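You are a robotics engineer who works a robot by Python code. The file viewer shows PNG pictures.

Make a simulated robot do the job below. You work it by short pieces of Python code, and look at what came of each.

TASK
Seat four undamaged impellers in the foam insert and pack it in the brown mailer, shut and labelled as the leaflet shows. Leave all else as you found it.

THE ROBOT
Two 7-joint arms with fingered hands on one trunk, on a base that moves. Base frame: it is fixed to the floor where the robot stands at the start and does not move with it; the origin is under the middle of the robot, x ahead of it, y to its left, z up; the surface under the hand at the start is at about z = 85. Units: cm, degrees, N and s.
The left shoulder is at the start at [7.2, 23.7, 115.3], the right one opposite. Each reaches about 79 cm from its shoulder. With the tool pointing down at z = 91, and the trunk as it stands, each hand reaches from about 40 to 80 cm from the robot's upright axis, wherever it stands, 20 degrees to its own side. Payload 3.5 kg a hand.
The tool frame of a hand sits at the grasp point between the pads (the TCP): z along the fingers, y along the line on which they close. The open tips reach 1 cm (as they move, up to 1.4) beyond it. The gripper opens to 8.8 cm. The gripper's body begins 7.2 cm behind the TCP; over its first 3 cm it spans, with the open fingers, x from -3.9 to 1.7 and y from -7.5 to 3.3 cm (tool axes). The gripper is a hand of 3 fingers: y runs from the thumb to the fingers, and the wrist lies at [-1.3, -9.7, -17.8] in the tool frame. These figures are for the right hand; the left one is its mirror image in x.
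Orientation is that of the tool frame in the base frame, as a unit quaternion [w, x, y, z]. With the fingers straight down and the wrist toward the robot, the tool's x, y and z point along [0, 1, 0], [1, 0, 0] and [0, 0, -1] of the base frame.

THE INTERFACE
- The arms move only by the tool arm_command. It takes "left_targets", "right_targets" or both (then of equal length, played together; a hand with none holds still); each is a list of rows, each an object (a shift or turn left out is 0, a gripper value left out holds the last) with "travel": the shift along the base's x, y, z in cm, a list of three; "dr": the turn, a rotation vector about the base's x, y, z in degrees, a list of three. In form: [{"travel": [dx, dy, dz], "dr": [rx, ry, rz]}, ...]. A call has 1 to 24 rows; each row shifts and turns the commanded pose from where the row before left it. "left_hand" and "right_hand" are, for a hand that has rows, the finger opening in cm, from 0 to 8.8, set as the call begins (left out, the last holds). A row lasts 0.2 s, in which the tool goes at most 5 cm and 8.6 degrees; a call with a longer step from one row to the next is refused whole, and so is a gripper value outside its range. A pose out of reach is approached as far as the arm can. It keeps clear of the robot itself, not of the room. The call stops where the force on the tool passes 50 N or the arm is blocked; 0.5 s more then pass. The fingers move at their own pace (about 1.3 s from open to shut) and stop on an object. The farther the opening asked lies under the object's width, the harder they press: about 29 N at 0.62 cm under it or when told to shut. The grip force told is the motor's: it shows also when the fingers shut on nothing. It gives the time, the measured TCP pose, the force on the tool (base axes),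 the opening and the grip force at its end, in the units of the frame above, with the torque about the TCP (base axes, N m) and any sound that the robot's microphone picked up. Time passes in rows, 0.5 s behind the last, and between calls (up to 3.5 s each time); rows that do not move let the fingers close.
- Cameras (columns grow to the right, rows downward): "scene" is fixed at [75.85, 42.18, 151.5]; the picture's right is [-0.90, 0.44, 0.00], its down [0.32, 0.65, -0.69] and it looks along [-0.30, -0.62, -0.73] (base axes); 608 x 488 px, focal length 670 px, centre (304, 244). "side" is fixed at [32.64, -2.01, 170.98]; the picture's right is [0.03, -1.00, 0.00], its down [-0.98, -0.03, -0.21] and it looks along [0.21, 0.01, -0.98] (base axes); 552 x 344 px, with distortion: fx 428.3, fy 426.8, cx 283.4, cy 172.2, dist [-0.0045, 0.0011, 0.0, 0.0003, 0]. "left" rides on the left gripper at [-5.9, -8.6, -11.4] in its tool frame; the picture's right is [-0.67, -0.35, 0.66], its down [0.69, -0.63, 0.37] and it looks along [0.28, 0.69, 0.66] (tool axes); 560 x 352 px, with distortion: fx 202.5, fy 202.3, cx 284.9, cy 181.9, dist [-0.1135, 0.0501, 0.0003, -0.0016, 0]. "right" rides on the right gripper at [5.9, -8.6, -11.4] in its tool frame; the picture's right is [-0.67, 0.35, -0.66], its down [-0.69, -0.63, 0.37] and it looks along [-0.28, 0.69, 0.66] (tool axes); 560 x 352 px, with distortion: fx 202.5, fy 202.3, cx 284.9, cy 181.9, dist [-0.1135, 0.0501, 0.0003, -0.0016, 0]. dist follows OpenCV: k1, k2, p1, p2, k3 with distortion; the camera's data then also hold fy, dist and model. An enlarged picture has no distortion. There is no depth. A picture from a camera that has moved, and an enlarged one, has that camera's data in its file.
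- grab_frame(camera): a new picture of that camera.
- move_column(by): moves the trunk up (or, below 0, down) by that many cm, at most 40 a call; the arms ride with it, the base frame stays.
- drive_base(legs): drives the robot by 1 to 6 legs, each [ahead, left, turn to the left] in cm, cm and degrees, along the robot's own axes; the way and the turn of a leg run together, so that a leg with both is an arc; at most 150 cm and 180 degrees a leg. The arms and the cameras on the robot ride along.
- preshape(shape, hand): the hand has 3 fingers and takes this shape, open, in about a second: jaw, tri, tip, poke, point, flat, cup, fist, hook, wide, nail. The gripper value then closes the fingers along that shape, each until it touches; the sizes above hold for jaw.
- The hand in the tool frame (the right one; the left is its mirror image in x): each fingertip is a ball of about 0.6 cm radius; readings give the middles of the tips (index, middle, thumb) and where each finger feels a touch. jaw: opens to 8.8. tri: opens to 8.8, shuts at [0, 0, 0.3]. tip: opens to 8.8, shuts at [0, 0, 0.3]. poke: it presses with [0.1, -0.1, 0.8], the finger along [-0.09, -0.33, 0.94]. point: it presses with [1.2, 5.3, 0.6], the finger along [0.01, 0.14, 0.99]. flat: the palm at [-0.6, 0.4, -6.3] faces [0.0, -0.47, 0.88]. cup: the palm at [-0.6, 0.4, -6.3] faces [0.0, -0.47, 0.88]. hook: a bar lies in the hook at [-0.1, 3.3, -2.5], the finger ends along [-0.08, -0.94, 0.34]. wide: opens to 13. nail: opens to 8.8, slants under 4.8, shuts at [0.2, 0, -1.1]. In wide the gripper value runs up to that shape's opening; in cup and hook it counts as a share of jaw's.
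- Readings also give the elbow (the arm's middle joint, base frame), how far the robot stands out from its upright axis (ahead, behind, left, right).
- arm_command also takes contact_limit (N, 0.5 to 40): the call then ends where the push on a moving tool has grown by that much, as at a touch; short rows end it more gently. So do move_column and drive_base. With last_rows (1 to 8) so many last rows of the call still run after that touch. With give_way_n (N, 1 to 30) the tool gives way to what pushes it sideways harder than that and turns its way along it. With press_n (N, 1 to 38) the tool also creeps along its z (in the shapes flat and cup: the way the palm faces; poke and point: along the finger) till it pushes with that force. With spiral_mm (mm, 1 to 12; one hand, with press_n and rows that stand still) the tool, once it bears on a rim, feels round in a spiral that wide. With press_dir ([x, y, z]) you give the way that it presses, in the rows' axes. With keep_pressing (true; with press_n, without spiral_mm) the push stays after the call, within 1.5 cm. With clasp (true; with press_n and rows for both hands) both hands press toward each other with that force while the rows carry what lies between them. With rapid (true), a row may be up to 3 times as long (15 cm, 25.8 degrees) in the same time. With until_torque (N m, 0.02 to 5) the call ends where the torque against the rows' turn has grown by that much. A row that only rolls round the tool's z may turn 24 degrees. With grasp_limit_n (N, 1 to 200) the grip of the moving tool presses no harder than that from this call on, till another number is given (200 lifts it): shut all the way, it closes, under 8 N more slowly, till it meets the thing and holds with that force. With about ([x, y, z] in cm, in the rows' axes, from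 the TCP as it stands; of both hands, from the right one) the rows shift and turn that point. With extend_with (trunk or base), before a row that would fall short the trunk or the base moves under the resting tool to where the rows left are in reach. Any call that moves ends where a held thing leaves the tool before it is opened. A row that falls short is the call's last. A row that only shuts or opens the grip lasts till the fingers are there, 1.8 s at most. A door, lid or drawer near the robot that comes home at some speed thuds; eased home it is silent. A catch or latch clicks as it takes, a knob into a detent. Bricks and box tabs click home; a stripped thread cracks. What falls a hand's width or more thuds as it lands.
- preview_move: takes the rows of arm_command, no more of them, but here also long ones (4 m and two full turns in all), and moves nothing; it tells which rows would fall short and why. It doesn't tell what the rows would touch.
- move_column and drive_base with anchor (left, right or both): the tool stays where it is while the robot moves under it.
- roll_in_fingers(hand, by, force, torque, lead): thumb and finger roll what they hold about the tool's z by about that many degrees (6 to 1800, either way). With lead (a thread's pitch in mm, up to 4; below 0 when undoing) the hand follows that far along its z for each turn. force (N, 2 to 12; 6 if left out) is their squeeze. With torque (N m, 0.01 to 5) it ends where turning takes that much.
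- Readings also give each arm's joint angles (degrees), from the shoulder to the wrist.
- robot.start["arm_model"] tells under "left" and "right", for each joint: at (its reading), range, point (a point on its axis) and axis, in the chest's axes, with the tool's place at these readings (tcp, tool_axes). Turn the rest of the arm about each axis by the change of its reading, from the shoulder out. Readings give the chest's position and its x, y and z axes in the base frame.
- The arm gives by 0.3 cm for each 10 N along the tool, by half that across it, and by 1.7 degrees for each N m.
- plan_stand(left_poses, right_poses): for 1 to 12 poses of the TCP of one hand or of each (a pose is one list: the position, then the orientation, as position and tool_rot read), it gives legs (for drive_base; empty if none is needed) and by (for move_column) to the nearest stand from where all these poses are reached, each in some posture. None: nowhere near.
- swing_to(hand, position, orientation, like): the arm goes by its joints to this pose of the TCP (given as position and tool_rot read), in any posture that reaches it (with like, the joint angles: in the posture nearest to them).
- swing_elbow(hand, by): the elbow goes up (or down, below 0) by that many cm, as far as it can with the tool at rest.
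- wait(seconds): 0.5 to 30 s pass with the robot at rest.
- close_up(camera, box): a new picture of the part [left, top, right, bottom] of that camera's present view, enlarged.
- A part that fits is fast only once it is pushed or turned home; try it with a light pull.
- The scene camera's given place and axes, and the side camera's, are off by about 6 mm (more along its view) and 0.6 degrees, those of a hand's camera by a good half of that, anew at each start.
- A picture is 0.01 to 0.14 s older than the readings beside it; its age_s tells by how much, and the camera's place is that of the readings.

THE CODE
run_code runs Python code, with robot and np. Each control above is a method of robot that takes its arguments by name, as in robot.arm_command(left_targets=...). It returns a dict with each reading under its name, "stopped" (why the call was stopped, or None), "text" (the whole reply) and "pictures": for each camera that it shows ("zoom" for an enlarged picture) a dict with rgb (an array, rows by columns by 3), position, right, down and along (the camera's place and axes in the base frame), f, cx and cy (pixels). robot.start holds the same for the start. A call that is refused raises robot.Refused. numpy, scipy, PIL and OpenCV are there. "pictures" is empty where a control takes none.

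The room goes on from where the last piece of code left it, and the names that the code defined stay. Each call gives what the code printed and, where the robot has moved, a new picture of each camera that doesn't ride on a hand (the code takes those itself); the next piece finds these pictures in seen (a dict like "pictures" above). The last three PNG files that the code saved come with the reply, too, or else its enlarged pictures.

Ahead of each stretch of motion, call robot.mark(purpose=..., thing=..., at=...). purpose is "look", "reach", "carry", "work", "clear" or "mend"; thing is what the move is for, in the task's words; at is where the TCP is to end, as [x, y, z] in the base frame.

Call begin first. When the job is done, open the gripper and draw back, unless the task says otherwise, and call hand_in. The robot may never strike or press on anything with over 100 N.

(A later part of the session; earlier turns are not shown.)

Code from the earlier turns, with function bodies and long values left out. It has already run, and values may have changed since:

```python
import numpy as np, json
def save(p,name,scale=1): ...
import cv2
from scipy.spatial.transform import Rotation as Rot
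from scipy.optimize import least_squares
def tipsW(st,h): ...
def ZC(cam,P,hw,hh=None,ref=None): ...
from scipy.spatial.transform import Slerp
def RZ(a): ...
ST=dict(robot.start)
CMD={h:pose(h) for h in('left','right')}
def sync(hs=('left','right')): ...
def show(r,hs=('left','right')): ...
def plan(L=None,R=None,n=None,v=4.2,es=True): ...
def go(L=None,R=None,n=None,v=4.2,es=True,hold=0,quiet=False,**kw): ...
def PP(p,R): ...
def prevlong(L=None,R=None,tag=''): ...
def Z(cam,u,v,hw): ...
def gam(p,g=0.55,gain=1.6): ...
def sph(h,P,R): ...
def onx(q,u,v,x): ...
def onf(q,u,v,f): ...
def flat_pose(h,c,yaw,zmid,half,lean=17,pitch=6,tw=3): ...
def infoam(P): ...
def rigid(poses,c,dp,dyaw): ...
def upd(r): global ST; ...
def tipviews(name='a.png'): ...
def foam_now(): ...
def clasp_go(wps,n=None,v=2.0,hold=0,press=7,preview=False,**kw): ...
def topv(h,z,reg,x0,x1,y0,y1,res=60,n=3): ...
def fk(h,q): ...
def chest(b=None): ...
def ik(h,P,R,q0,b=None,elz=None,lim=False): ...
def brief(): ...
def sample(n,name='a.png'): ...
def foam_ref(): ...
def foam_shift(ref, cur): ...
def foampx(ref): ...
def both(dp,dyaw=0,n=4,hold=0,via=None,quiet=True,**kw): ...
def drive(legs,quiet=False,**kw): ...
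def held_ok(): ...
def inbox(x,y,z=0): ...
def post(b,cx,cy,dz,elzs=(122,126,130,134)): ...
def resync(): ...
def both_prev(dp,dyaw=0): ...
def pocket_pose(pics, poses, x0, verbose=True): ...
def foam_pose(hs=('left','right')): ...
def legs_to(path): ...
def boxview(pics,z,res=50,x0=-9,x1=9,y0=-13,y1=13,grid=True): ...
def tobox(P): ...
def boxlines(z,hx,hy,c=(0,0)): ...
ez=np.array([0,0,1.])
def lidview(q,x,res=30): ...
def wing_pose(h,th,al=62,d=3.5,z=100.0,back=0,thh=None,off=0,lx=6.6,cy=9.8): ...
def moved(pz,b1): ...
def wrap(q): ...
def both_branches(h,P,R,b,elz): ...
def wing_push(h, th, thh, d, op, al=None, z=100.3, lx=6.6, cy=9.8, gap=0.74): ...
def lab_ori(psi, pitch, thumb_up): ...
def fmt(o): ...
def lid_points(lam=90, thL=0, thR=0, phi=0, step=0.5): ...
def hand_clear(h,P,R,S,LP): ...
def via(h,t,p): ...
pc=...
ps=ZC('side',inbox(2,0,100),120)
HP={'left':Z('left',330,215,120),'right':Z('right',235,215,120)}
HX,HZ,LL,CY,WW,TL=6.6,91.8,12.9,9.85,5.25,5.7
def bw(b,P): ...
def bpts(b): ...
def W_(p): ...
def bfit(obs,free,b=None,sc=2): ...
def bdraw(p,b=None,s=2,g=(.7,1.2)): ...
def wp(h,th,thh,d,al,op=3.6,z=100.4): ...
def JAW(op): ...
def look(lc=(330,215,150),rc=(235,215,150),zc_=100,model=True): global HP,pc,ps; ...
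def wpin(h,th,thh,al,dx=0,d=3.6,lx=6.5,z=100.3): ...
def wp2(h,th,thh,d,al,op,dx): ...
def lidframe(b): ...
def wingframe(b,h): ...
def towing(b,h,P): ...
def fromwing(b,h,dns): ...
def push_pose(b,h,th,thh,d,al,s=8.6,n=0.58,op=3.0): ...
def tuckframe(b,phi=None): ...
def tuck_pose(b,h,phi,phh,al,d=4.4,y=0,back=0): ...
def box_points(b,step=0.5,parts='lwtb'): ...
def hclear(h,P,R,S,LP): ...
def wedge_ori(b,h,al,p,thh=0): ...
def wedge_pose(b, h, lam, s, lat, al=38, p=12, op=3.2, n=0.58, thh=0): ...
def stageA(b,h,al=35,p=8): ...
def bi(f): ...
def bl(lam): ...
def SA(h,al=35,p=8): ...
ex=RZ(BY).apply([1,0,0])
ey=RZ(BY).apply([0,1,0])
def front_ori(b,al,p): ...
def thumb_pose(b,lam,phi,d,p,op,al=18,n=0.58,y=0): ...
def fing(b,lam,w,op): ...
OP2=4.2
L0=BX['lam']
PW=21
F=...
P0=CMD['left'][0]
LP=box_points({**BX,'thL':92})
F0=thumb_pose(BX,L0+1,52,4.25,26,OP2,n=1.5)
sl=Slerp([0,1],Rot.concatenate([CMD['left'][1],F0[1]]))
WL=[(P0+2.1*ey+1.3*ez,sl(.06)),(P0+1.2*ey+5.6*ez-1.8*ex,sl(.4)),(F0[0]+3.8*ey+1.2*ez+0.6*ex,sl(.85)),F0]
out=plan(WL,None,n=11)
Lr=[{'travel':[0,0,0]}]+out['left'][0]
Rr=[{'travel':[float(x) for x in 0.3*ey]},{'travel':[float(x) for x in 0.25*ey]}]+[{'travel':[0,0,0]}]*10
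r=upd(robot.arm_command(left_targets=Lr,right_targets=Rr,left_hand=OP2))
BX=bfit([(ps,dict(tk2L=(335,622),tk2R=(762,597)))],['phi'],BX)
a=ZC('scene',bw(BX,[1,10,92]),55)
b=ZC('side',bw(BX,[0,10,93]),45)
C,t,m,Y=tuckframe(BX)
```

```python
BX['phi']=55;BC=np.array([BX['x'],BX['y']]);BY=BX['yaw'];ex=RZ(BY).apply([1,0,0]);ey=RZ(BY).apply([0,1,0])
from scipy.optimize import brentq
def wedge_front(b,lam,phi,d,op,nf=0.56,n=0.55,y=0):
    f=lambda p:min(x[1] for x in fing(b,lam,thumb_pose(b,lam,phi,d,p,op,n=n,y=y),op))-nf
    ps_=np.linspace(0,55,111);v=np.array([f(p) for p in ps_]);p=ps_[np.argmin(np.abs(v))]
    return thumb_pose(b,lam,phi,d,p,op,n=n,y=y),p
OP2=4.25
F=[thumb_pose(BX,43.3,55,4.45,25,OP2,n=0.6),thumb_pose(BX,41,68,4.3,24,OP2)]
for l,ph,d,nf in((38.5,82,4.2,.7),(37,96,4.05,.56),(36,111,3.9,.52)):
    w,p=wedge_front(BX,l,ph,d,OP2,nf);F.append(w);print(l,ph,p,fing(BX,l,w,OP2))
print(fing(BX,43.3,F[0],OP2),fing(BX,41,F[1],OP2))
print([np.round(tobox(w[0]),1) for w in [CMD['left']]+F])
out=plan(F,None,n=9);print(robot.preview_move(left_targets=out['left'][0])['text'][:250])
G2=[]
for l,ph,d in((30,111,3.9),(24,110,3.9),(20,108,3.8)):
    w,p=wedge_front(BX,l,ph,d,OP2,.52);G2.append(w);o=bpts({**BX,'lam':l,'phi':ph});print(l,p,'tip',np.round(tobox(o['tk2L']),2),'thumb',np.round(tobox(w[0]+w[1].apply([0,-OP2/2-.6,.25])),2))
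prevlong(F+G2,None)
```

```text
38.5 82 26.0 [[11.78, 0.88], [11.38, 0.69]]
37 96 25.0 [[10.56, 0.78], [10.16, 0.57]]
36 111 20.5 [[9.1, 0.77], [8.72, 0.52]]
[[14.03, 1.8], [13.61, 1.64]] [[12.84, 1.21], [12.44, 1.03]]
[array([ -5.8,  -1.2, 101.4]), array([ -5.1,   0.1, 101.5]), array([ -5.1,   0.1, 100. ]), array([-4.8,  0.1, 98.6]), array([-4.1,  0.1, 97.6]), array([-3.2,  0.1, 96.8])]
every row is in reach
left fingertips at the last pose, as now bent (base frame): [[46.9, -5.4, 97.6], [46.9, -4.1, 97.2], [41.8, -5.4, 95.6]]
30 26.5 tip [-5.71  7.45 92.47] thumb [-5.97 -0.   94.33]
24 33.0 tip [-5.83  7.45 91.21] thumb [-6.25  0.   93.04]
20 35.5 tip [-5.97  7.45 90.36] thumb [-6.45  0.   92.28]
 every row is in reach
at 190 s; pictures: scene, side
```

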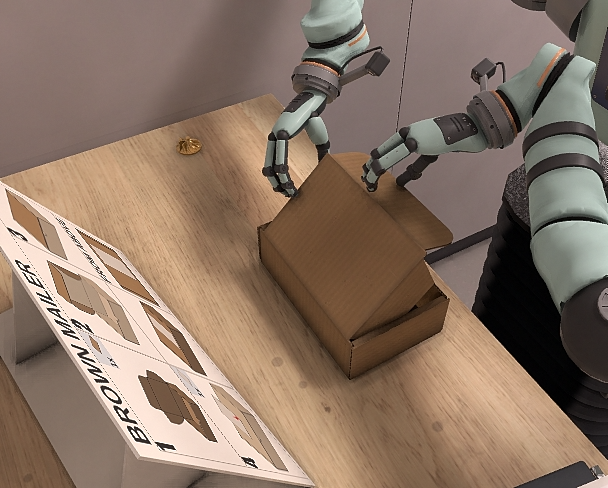

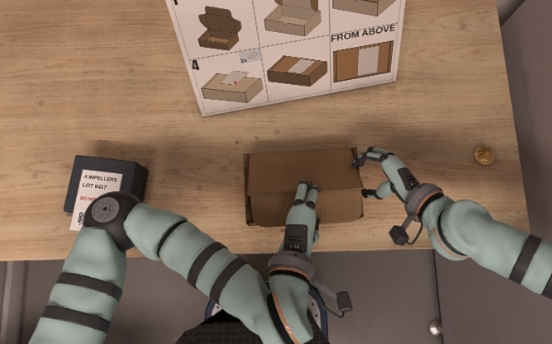

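```python
robot.mark(purpose='work',thing='tuck the flap of the mailer lid inside the front wall',at=[float(x) for x in G2[-1][0]])
r=go(F,None,n=10,hold=2,contact_limit=14)
print(ST.get('right_touch'),ST['right_wrist_force'])
BX.update(lam=36,phi=111);look(lc=(340,240,170),rc=(225,240,170),zc_=95)
```

```text
t 194.2 stopped: None
  left [44.17 -5.21 96.67] err [-0.08 -0.05 -0.11] [-0.13 -0.16 -0.2 ] F [-2.0, 1.6, 2.7] T [0.01, 0.04, 0.0] open 3.85 grip 1.2
    left_mean force: [-1.89, 1.34, 3.18]
    left_fingertips: [[-0.48, 2.31, 0.35], [0.86, 2.63, 0.37], [0.08, -2.65, 0.31]]
    left_touch: [-, [1.14, 2.49, 0.84], [0.19, -2.58, 0.82]]
    left_joint angles: [74.8, 16.0, -72.5, 121.2, 56.8, -132.3, 153.6]
    left_elbow: [37.04, 27.7, 104.56]
    left joints allow a turn about the tool's z of: [190.0, -30.0]
    robot x, y, heading: [3.79, 3.36, 3.4]
    chest position: [4.51, 3.12, 115.49]
    stops so far: 3
[None, None, [0.29, -2.73, 1.02]] [1.2, -1.1, -0.5]
at 194 s; pictures: scene, side, a.png, b.png, c.png
```

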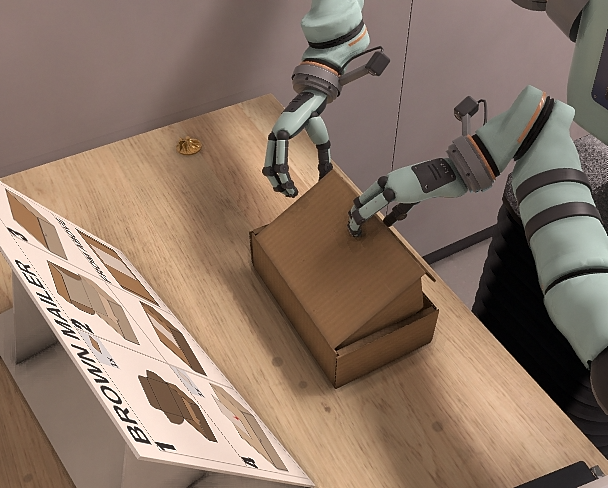

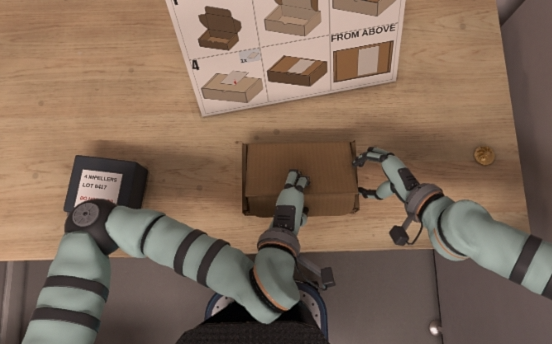

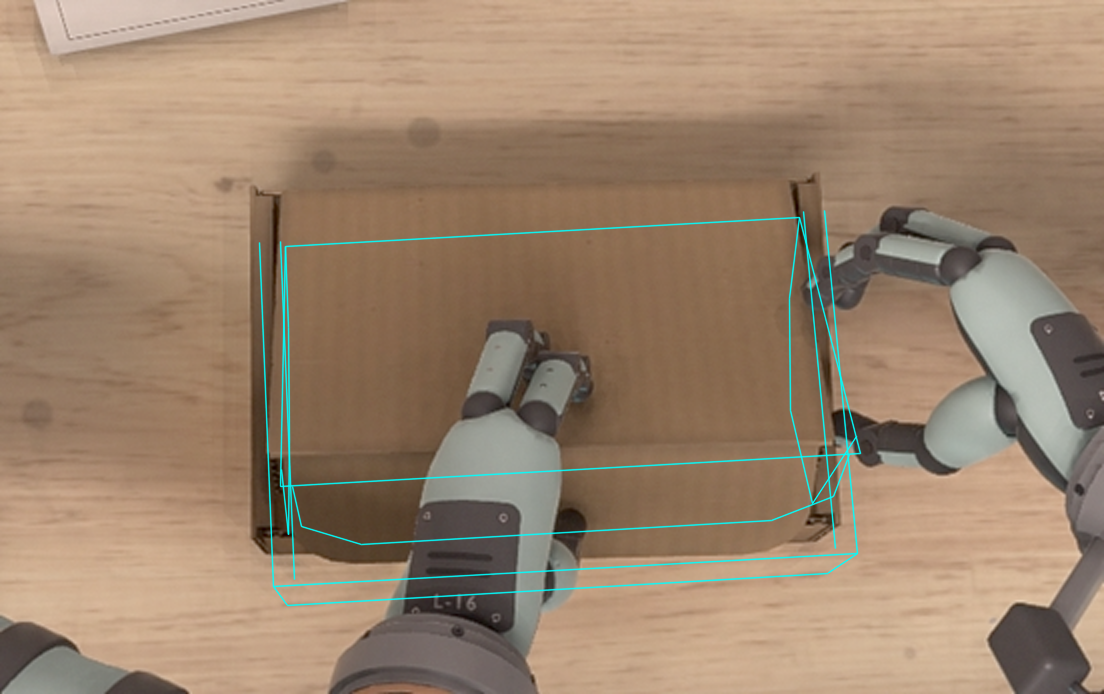

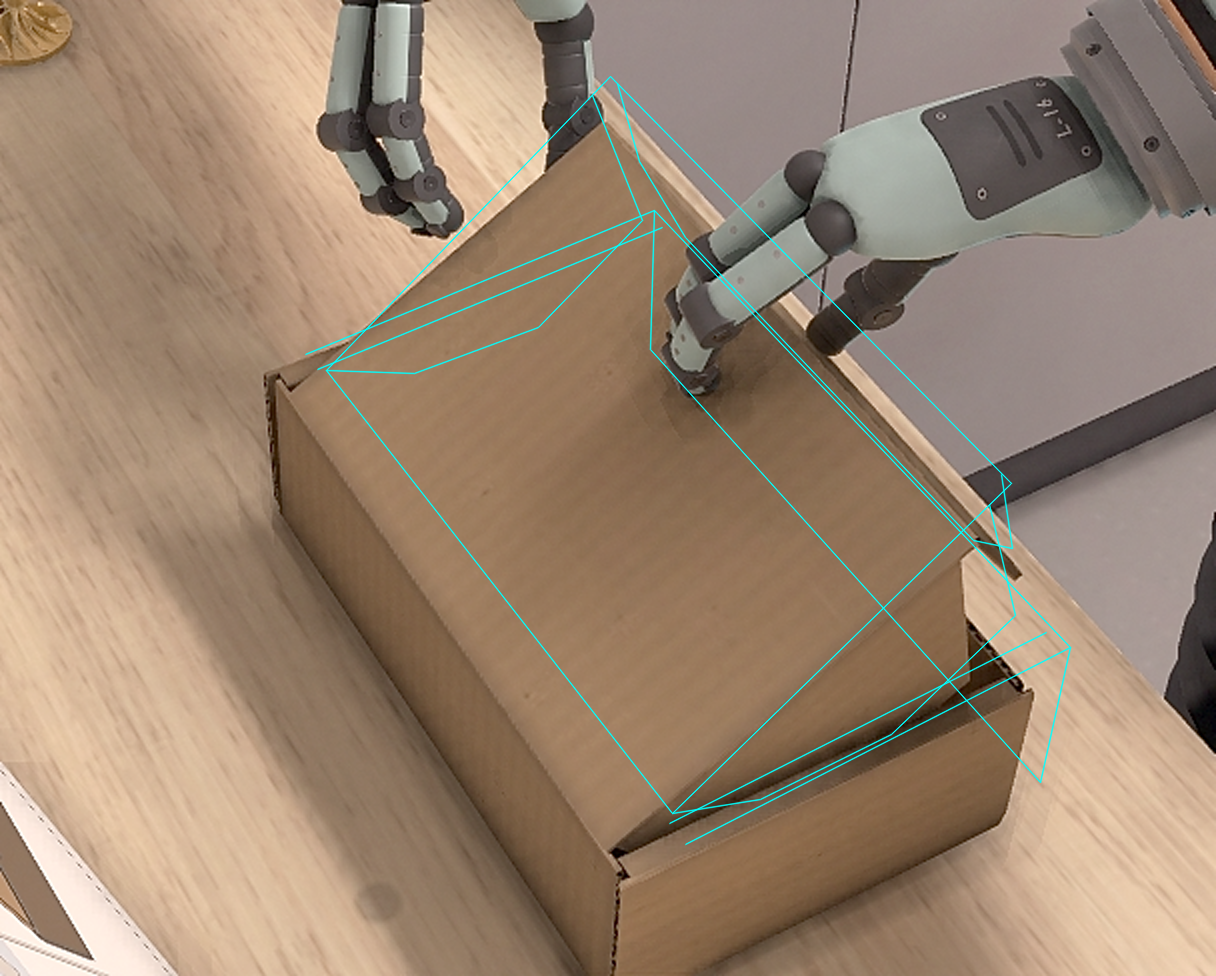

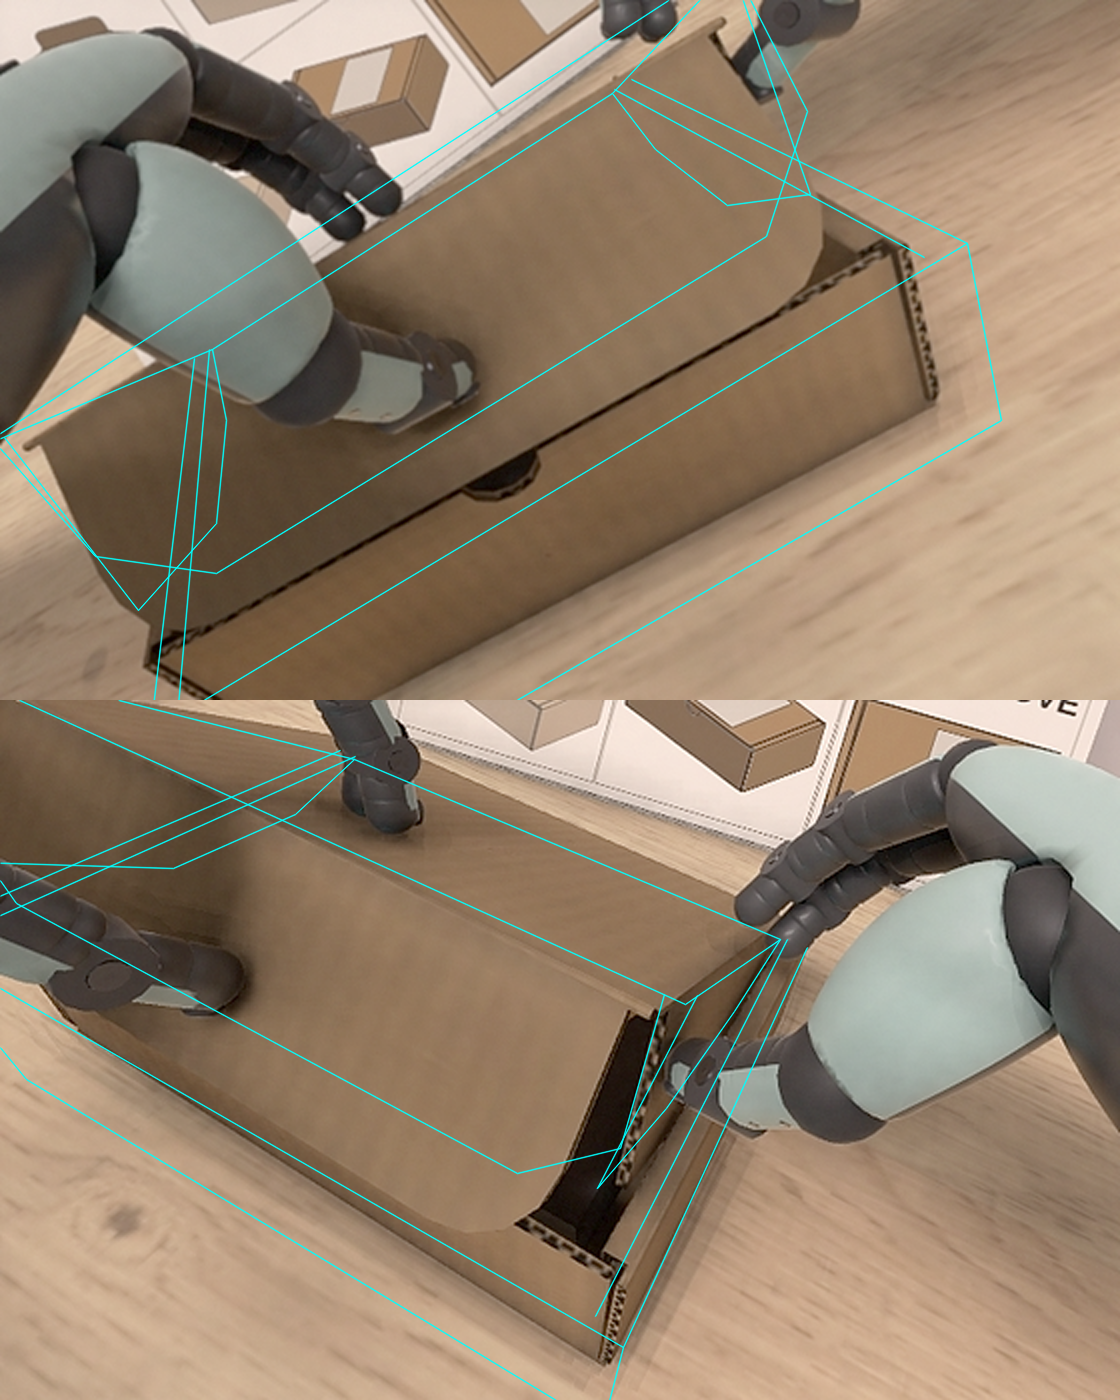

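```python
BX=bfit([(ps,dict(FL=(254,537),FbL=(265,553),BL=(252,188),BR=(819,175),lidL=(271,457),lidR=(838,441),FR=(839,520),FbR=(808,541),tk2L=(358,561),tk2R=(745,553))),(pc,dict(FL=(1030,692),FbL=(1000,826),BL=(620,880),BR=(266,375),lidR=(604,124),lidL=(976,543),tipL=(968,686))),(HP['left'],dict(lidL=(26,446),lidR=(724,20),FR=(905,245),FbR=(936,400),FL=(148,657),tk2R=(782,310))),(HP['right'],dict(lidR=(656,313),FR=(622,565),FbR=(606,662),tipR=(622,482),tk2R=(432,520)))],['x','y','yaw','lam','bt','thL','thR','phi'],{**BX,'x':49,'lam':31,'phi':82})
save(bdraw(ps),'a.png');save(bdraw(pc),'b.png');save(np.vstack([bdraw(HP['left']),bdraw(HP['right'])]),'c.png')
for h in CMD:
    b9={**BX,'thL':90,'thR':90};print(h,[np.round(towing(b9,h,t),2) for t in tipsW(ST,h)])
C,t,m,Y=tuckframe(BX);print([np.round([(p-C)@t,(p-C)@m,(p-C)@Y],2) for p in tipsW(ST,'left')])
BC=np.array([BX['x'],BX['y']]);BY=BX['yaw'];ex=RZ(BY).apply([1,0,0]);ey=RZ(BY).apply([0,1,0]);print(tobox(bpts(BX)['tk2L']))
```

```text
{'x': 49.01, 'y': -4.45, 'yaw': 2.64, 'lam': 29.06, 'thL': 87.13, 'thR': 90.63, 'phi': 84.61, 'bt': -1.79} [0.19 0.17 0.11 0.18 0.17 0.19 0.09 0.1  0.54 0.28 0.1  0.04 0.09 0.25 0.06 0.17 0.09 0.13 0.1  0.44 0.1  0.25 0.26 0.12 0.13 0.01 0.19 0.35]
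left [array([ -0.57, -10.87,  10.64]), array([-0.51, -9.59, 10.14]), array([  3.31, -10.49,  13.76])]
right [array([-1.57, -0.11,  7.3 ]), array([-0.93,  1.01,  6.76]), array([ 1.5 ,  0.67, 11.04])]
[array([-0.78, -2.2 , -1.02]), array([-0.77, -2.7 ,  0.26]), array([ 3.38,  0.54, -0.64])]
[-8.1   7.45 93.21]
at 194 s; pictures: a.png, b.png, c.png
```

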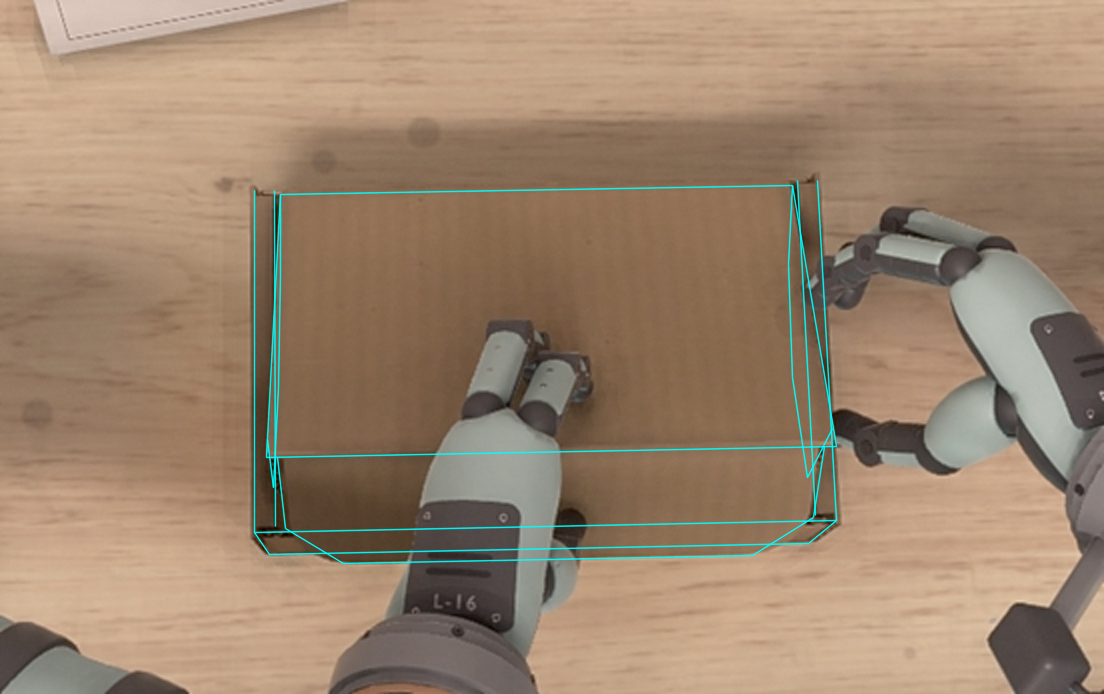

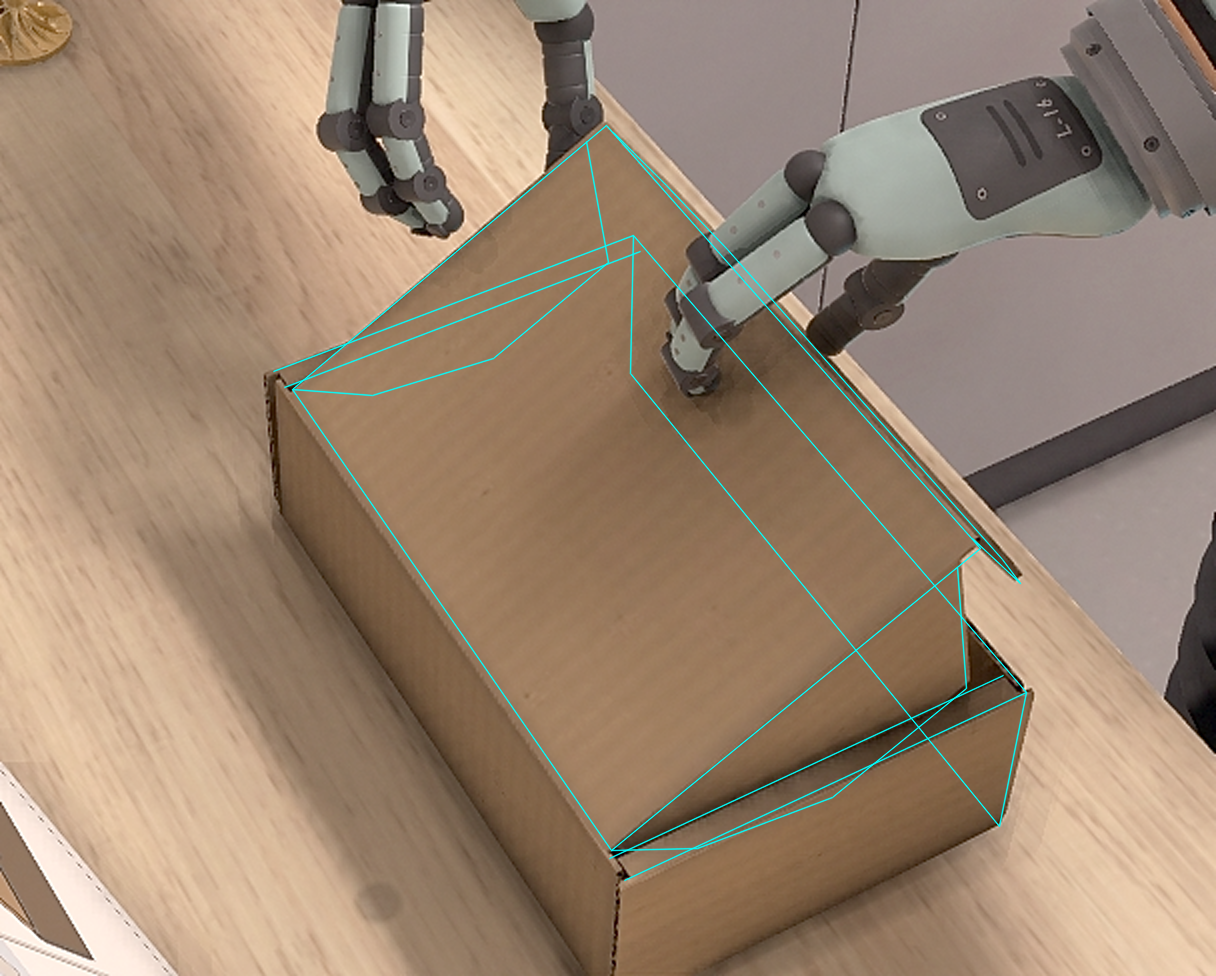

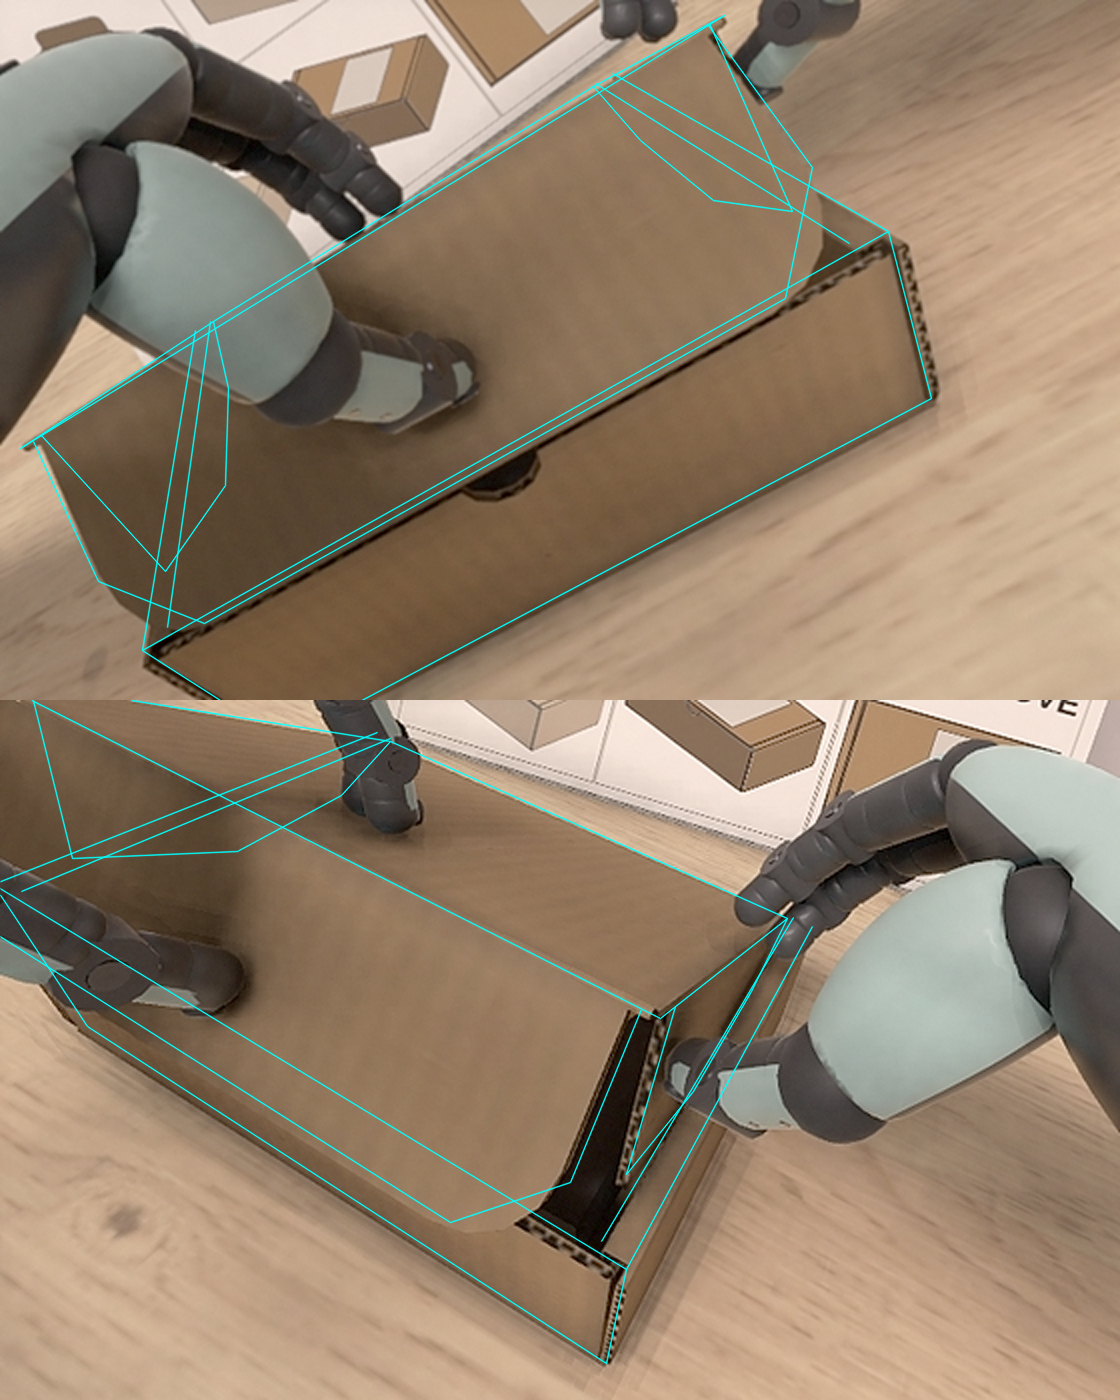

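```python
TL=5.9
def wedge_solve(b,lam,phi,d,a,nt=0.54,nf=0.52,y=0):
    def f(x):
        s,n=fing2(b,lam,thumb_pose(b,lam,phi,d,x[0],x[1],n=nt,y=y),x[1]);return [s-(LL-a),n-nf]
    x=least_squares(f,[22,3.5]).x;return thumb_pose(b,lam,phi,d,x[0],x[1],n=nt,y=y),x
def fing2(b,lam,w,op):
    bb={**b,'lam':lam};H,a,nin=lidframe(bb);Rb=RZ(b['yaw']);T=w[0]+w[1].apply([.9,op/2+.6,.33])-bw(b,H)
    return T@Rb.apply(a),-T@Rb.apply(nin)
w0,x0=wedge_solve(BX,BX['lam'],BX['phi'],3.38,2.75,y=-0.64);print(x0,w0[0]-CMD['left'][0],(w0[1]*CMD['left'][1].inv()).as_rotvec(degrees=True))
for st in((32.5,99,3.3,2.65),(32.5,112,3.2,2.55),(26,112,3.2,2.55),(20,111,3.2,2.55),(17,108,3.2,2.55)):
    w,x=wedge_solve(BX,*st,y=-0.64);o=bpts({**BX,'lam':st[0],'phi':st[1]})
    print(st,np.round(x,2),np.round(w[0]-w0[0],2),'tip',np.round(tobox(o['tk2L'])[[0,2]],2),'thumb',np.round(tobox(w[0]+w[1].apply([0,-x[1]/2-.6,.25]))[[0,2]],2))
```

```text
[21.56  4.05] [-0.09 -0.08 -0.16] [ 0.07 -1.06 -2.18]
(32.5, 99, 3.3, 2.65) [27.21  3.48] [0.56 0.03 0.43] tip [-6.83 93.17] thumb [-6.29 95.77]
(32.5, 112, 3.2, 2.55) [35.77  2.91] [0.81 0.04 0.31] tip [-5.56 92.78] thumb [-5.6  95.53]
(26, 112, 3.2, 2.55) [42.27  2.91] [ 0.28  0.01 -0.91] tip [-5.61 91.42] thumb [-5.96 94.15]
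(20, 111, 3.2, 2.55) [47.62  2.95] [-0.1  -0.   -2.07] tip [-5.62 90.16] thumb [-6.21 92.85]
(17, 108, 3.2, 2.55) [48.68  3.05] [-0.32 -0.01 -2.65] tip [-5.83 89.52] thumb [-6.42 92.21]
at 194 s; pictures: none, as the robot has not moved
```

```python
def relw(w): return (CMD['left'][0]+w[0]-w0[0],(w[1]*w0[1].inv())*CMD['left'][1])
sts=((32.5,99,3.3,2.65),(32.5,110,3.15,2.6),(27,110,3.1,2.7),(22,110,3.0,2.8))
sol=[wedge_solve(BX,*st,y=-0.64) for st in sts];WW_=[relw(s[0]) for s in sol];print([np.round(s[1],2) for s in sol])
P0=CMD['right'][0];WRo=[(P0-1.2*ey+0.6*ez,CMD['right'][1]),(P0-1.8*ey+4.5*ez+1.5*ex,CMD['right'][1])]
prevlong(WW_,WRo+[WRo[-1]]*2,'')
q=np.array(ST['left_joint angles'])
for w in WW_: q,e,pts=ik('left',*w,q,lim=True);print(np.round(q),e,np.round(pts[3]),np.round(pts[5]))
q=np.array(ST['right_joint angles'])
for w in WRo: q,e,pts=ik('right',*w,q,lim=True);print(np.round(q),e,np.round(pts[3],1))
```

```text
[array([27.21,  3.48]), array([33.37,  2.97]), array([37.14,  2.99]), array([39.92,  2.98])]
 every row is in reach
[  76.   16.  -76.  121.   51. -131.  154.] 0.0 [ 37.  27. 105.] [ 28.   0. 108.]
[  76.   16.  -80.  120.   44. -132.  156.] 0.0 [ 37.  27. 105.] [ 28.   0. 106.]
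[  75.   15.  -84.  120.   40. -134.  158.] 0.0 [ 37.  27. 104.] [ 27.   0. 104.]
[  75.   15.  -87.  119.   36. -134.  160.] 0.0 [ 36.  27. 104.] [ 26.   0. 102.]
[  79.   98.  -93.  133. -159.   18.  -74.] 0.0 [ 21.4 -48.  122.4]
[  93.  100. -100.  131. -133.   17.  -96.] 0.01 [ 20.7 -47.8 124.4]
at 194 s; pictures: scene, side
```

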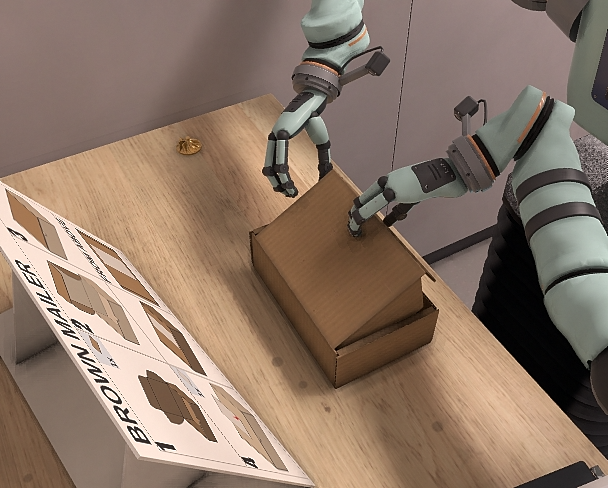

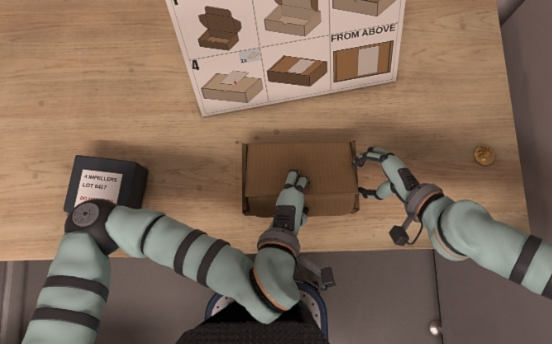

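```python
r=go([WW_[0]],[WRo[0]],n=2,quiet=True,left_hand=3.45);print(r['stopped'],ST['left_opening'],ST['left_wrist_force'],ST.get('left_touch'))
if not r['stopped']:
    r=go([WW_[1]],[WRo[1]],n=3,hold=2,left_hand=2.9)
BX.update(lam=32.5,phi=110);look(lc=(340,240,170),rc=(225,240,170),zc_=95)
```

```text
None 3.26 [-1.8, -0.8, 2.9] [[-0.42, 1.66, 0.58], [1.12, 2.04, 0.79], [0.26, -2.28, 0.88]]
t 196.6 stopped: None
  left [45.04 -5.16 97.12] err [-0.01 -0.04 -0.01] [-0.15 -0.1  -0.28] F [-1.4, -0.6, 1.9] T [0.02, 0.05, 0.03] open 2.51 grip 1.0
  right [ 49.54 -16.69 100.79] err [-0.03  0.    0.14] [ 0.03 -0.11  0.18] F [0.6, 0.1, 0.0] T [0.01, 0.0, -0.02] open 3.56 grip 0.1
    left_mean force: [-1.72, 0.73, 2.43]
    left_fingertips: [[-0.5, 1.75, 0.34], [0.92, 1.94, 0.3], [-0.08, -1.77, 0.24]]
    left_touch: [[-0.39, 1.17, 0.57], [0.99, 1.54, 0.46], [0.37, -1.94, 0.91]]
    left_joint angles: [70.4, 14.7, -76.1, 121.0, 39.3, -131.9, 148.5]
    left_elbow: [35.56, 27.7, 101.85]
    right_mean force: [0.33, -0.14, -0.07]
    right_fingertips: [[0.5, 2.43, 0.32], [-0.97, 2.42, 0.32], [0.03, -2.45, 0.21]]
    right_joint angles: [91.0, 101.5, -97.1, 132.1, -128.6, 17.3, -99.6]
    right_elbow: [20.15, -47.51, 124.23]
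    left joints allow a turn about the tool's z of: [200.0, -40.0]
    right joints allow a turn about the tool's z of: [340.0, -10.0]
    robot x, y, heading: [3.79, 3.37, 3.4]
    chest position: [4.43, 3.17, 115.29]
    stops so far: 3
at 197 s; pictures: scene, side, a.png, b.png, c.png
```

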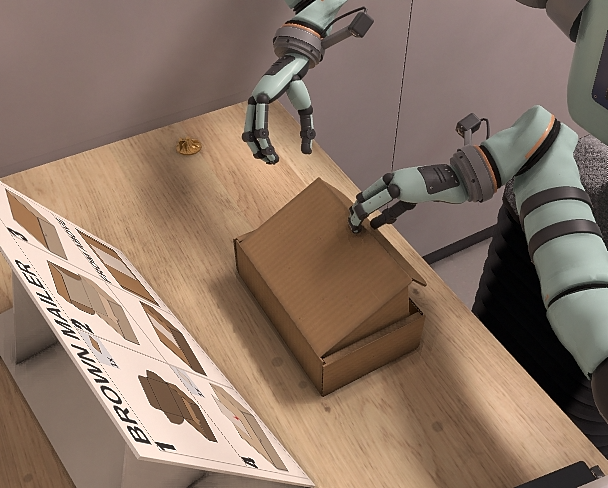

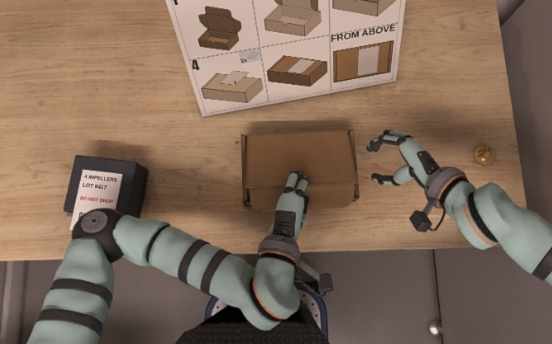

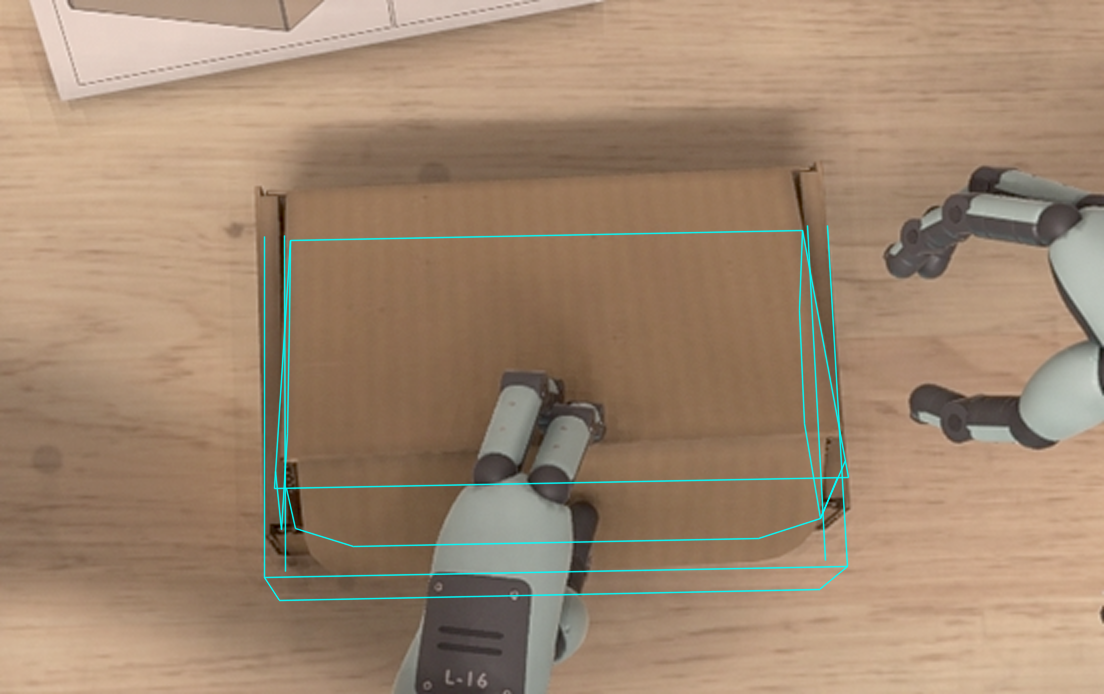

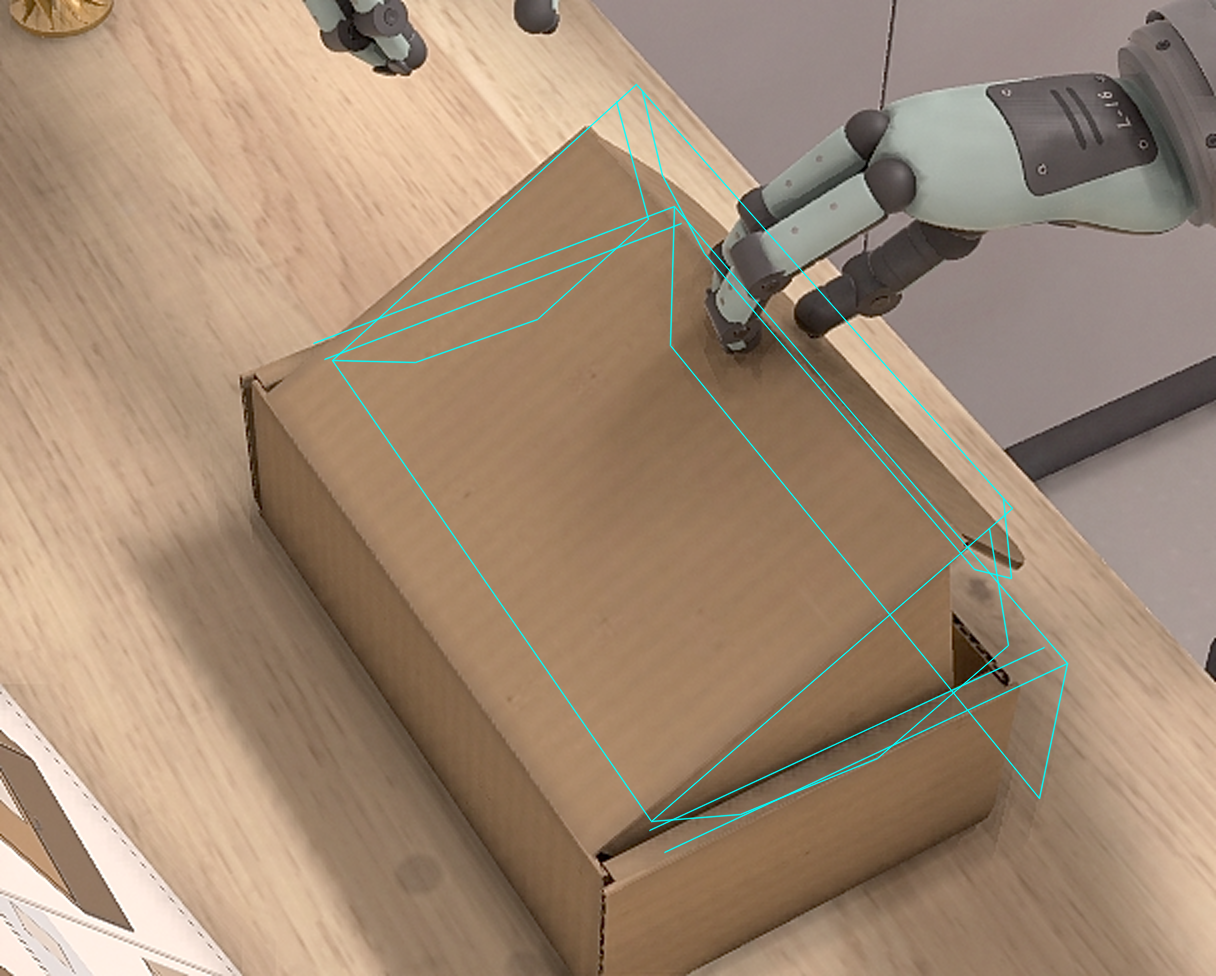

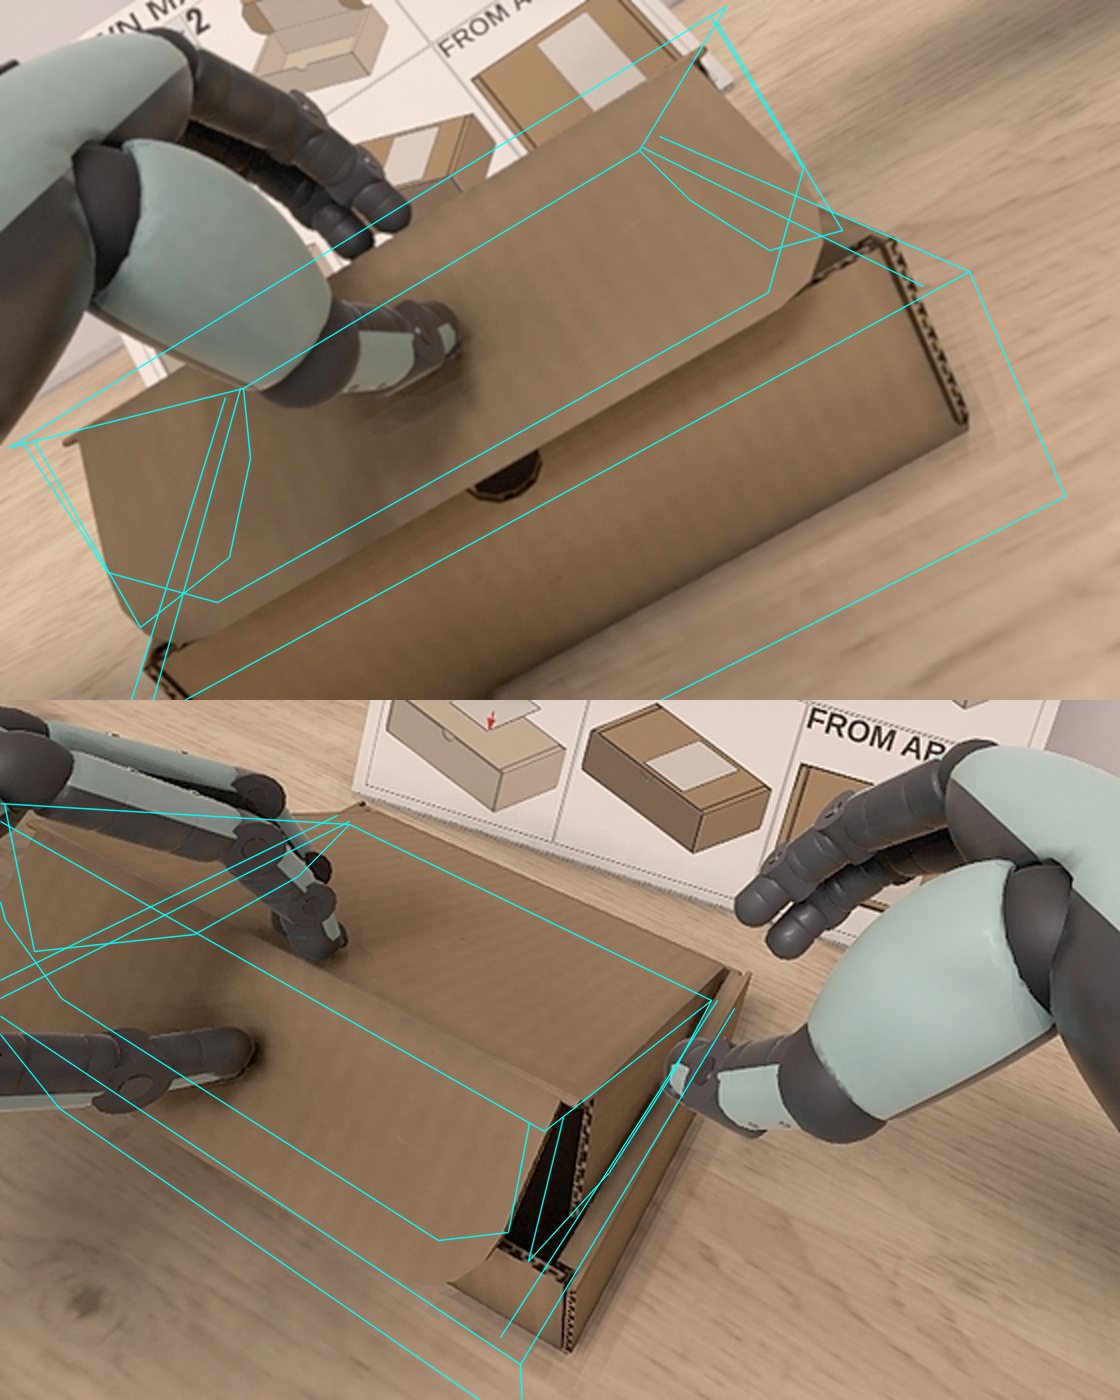

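```python
BX=bfit([(ps,dict(FL=(270,537),FbL=(280,554),BL=(257,189),BR=(817,163),lidL=(282,461),lidR=(839,432),FR=(849,507),tk2L=(375,578),tk2R=(750,565))),(pc,dict(FL=(1014,686),FbL=(990,818),BL=(608,888),BR=(242,378),lidR=(587,128),lidL=(965,540))),(HP['left'],dict(lidL=(65,442),lidR=(706,48),FR=(893,240),FbR=(968,427),FL=(148,657),tk2R=(778,315))),(HP['right'],dict(lidR=(580,403),FR=(574,578),FbR=(570,652),BR=(748,273)))],['x','y','yaw','lam','bt','phi'],{**BX,'x':50.9,'lam':29,'phi':78,'thL':88,'thR':88})
BC=np.array([BX['x'],BX['y']]);BY=BX['yaw'];ex=RZ(BY).apply([1,0,0]);ey=RZ(BY).apply([0,1,0]);print(tobox(bpts(BX)['tk2L']))
b9={**BX,'thL':90};print([np.round(towing(b9,'left',t),2) for t in tipsW(ST,'left')])
C,t,m,Y=tuckframe(BX);print([np.round([(p-C)@t,(p-C)@m,(p-C)@Y],2) for p in tipsW(ST,'left')])
def back_points(b):
    H=lidframe(b)[0];return bw(b,np.array([[6.6+(H[0]-6.6)*(z-85.2)/6.45,y,z] for z in np.arange(85.3,91.7,.4) for y in np.arange(-10.6,10.7,.4)]))
LP=np.vstack([box_points(BX),back_points(BX)])
for al,p in((25,-10),(25,-18),(35,-12),(35,-20),(45,-15)):
    R=wedge_ori(BX,'right',al,p);P=inbox(8.3,-1.2,90.4)
    q,e,pts=ik('right',P,R,np.array(ST['right_joint angles']),lim=True)
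    print(al,p,hclear('right',P,R,JAW(0),LP),np.round(q),e,np.round(pts[3],1));prevlong(None,[(P+[0,-5,7],R),(P,R)])
save(Z('right',290,190,110),'a.png',1)
```

```text
{'x': 51.03, 'y': -4.28, 'yaw': 3.98, 'lam': 26.69, 'thL': 88, 'thR': 88, 'phi': 77.65, 'bt': -1.52} [0.3  0.08 0.11 0.21 0.14 0.15 0.16 0.66 0.49 0.02 0.05 0.1  0.31 0.03 0.32 0.12 0.08 0.32 0.07 0.05 0.44 0.19 0.12 0.05 0.13]
[-8.81  7.45 92.86]
[array([ -0.71, -10.87,  12.55]), array([-0.65, -9.51, 12.11]), array([  2.33, -10.49,  14.33])]
[array([-0.77, -0.19, -1.02]), array([-0.8 , -0.63,  0.34]), array([ 2.58,  0.9 , -0.64])]
25 -10 (0.1, 6) [  95.   58. -101.   98. -115.   37. -108.] 0.0 [ 37.7 -34.7 120. ]
 every row is in reach
25 -18 (0.5, 6) [  93.   56.  -96.   91. -101.   45. -125.] 0.01 [ 38.2 -34.  119. ]
 every row is in reach
35 -12 (0.1, 6) [  89.   61.  -97.   96. -105.   29. -112.] 0.01 [ 36.8 -36.5 118.1]
 every row is in reach
35 -20 (0.4, 6) [  86.   58.  -90.   91.  -93.   40. -128.] 0.01 [ 37.2 -36.  116.6]
 every row is in reach
45 -15 (-0.0, 6) [  80.   62.  -87.   94.  -92.   27. -122.] 0.01 [ 35.7 -38.2 114.9]
 every row is in reach
at 197 s; pictures: scene, side, a.png
```

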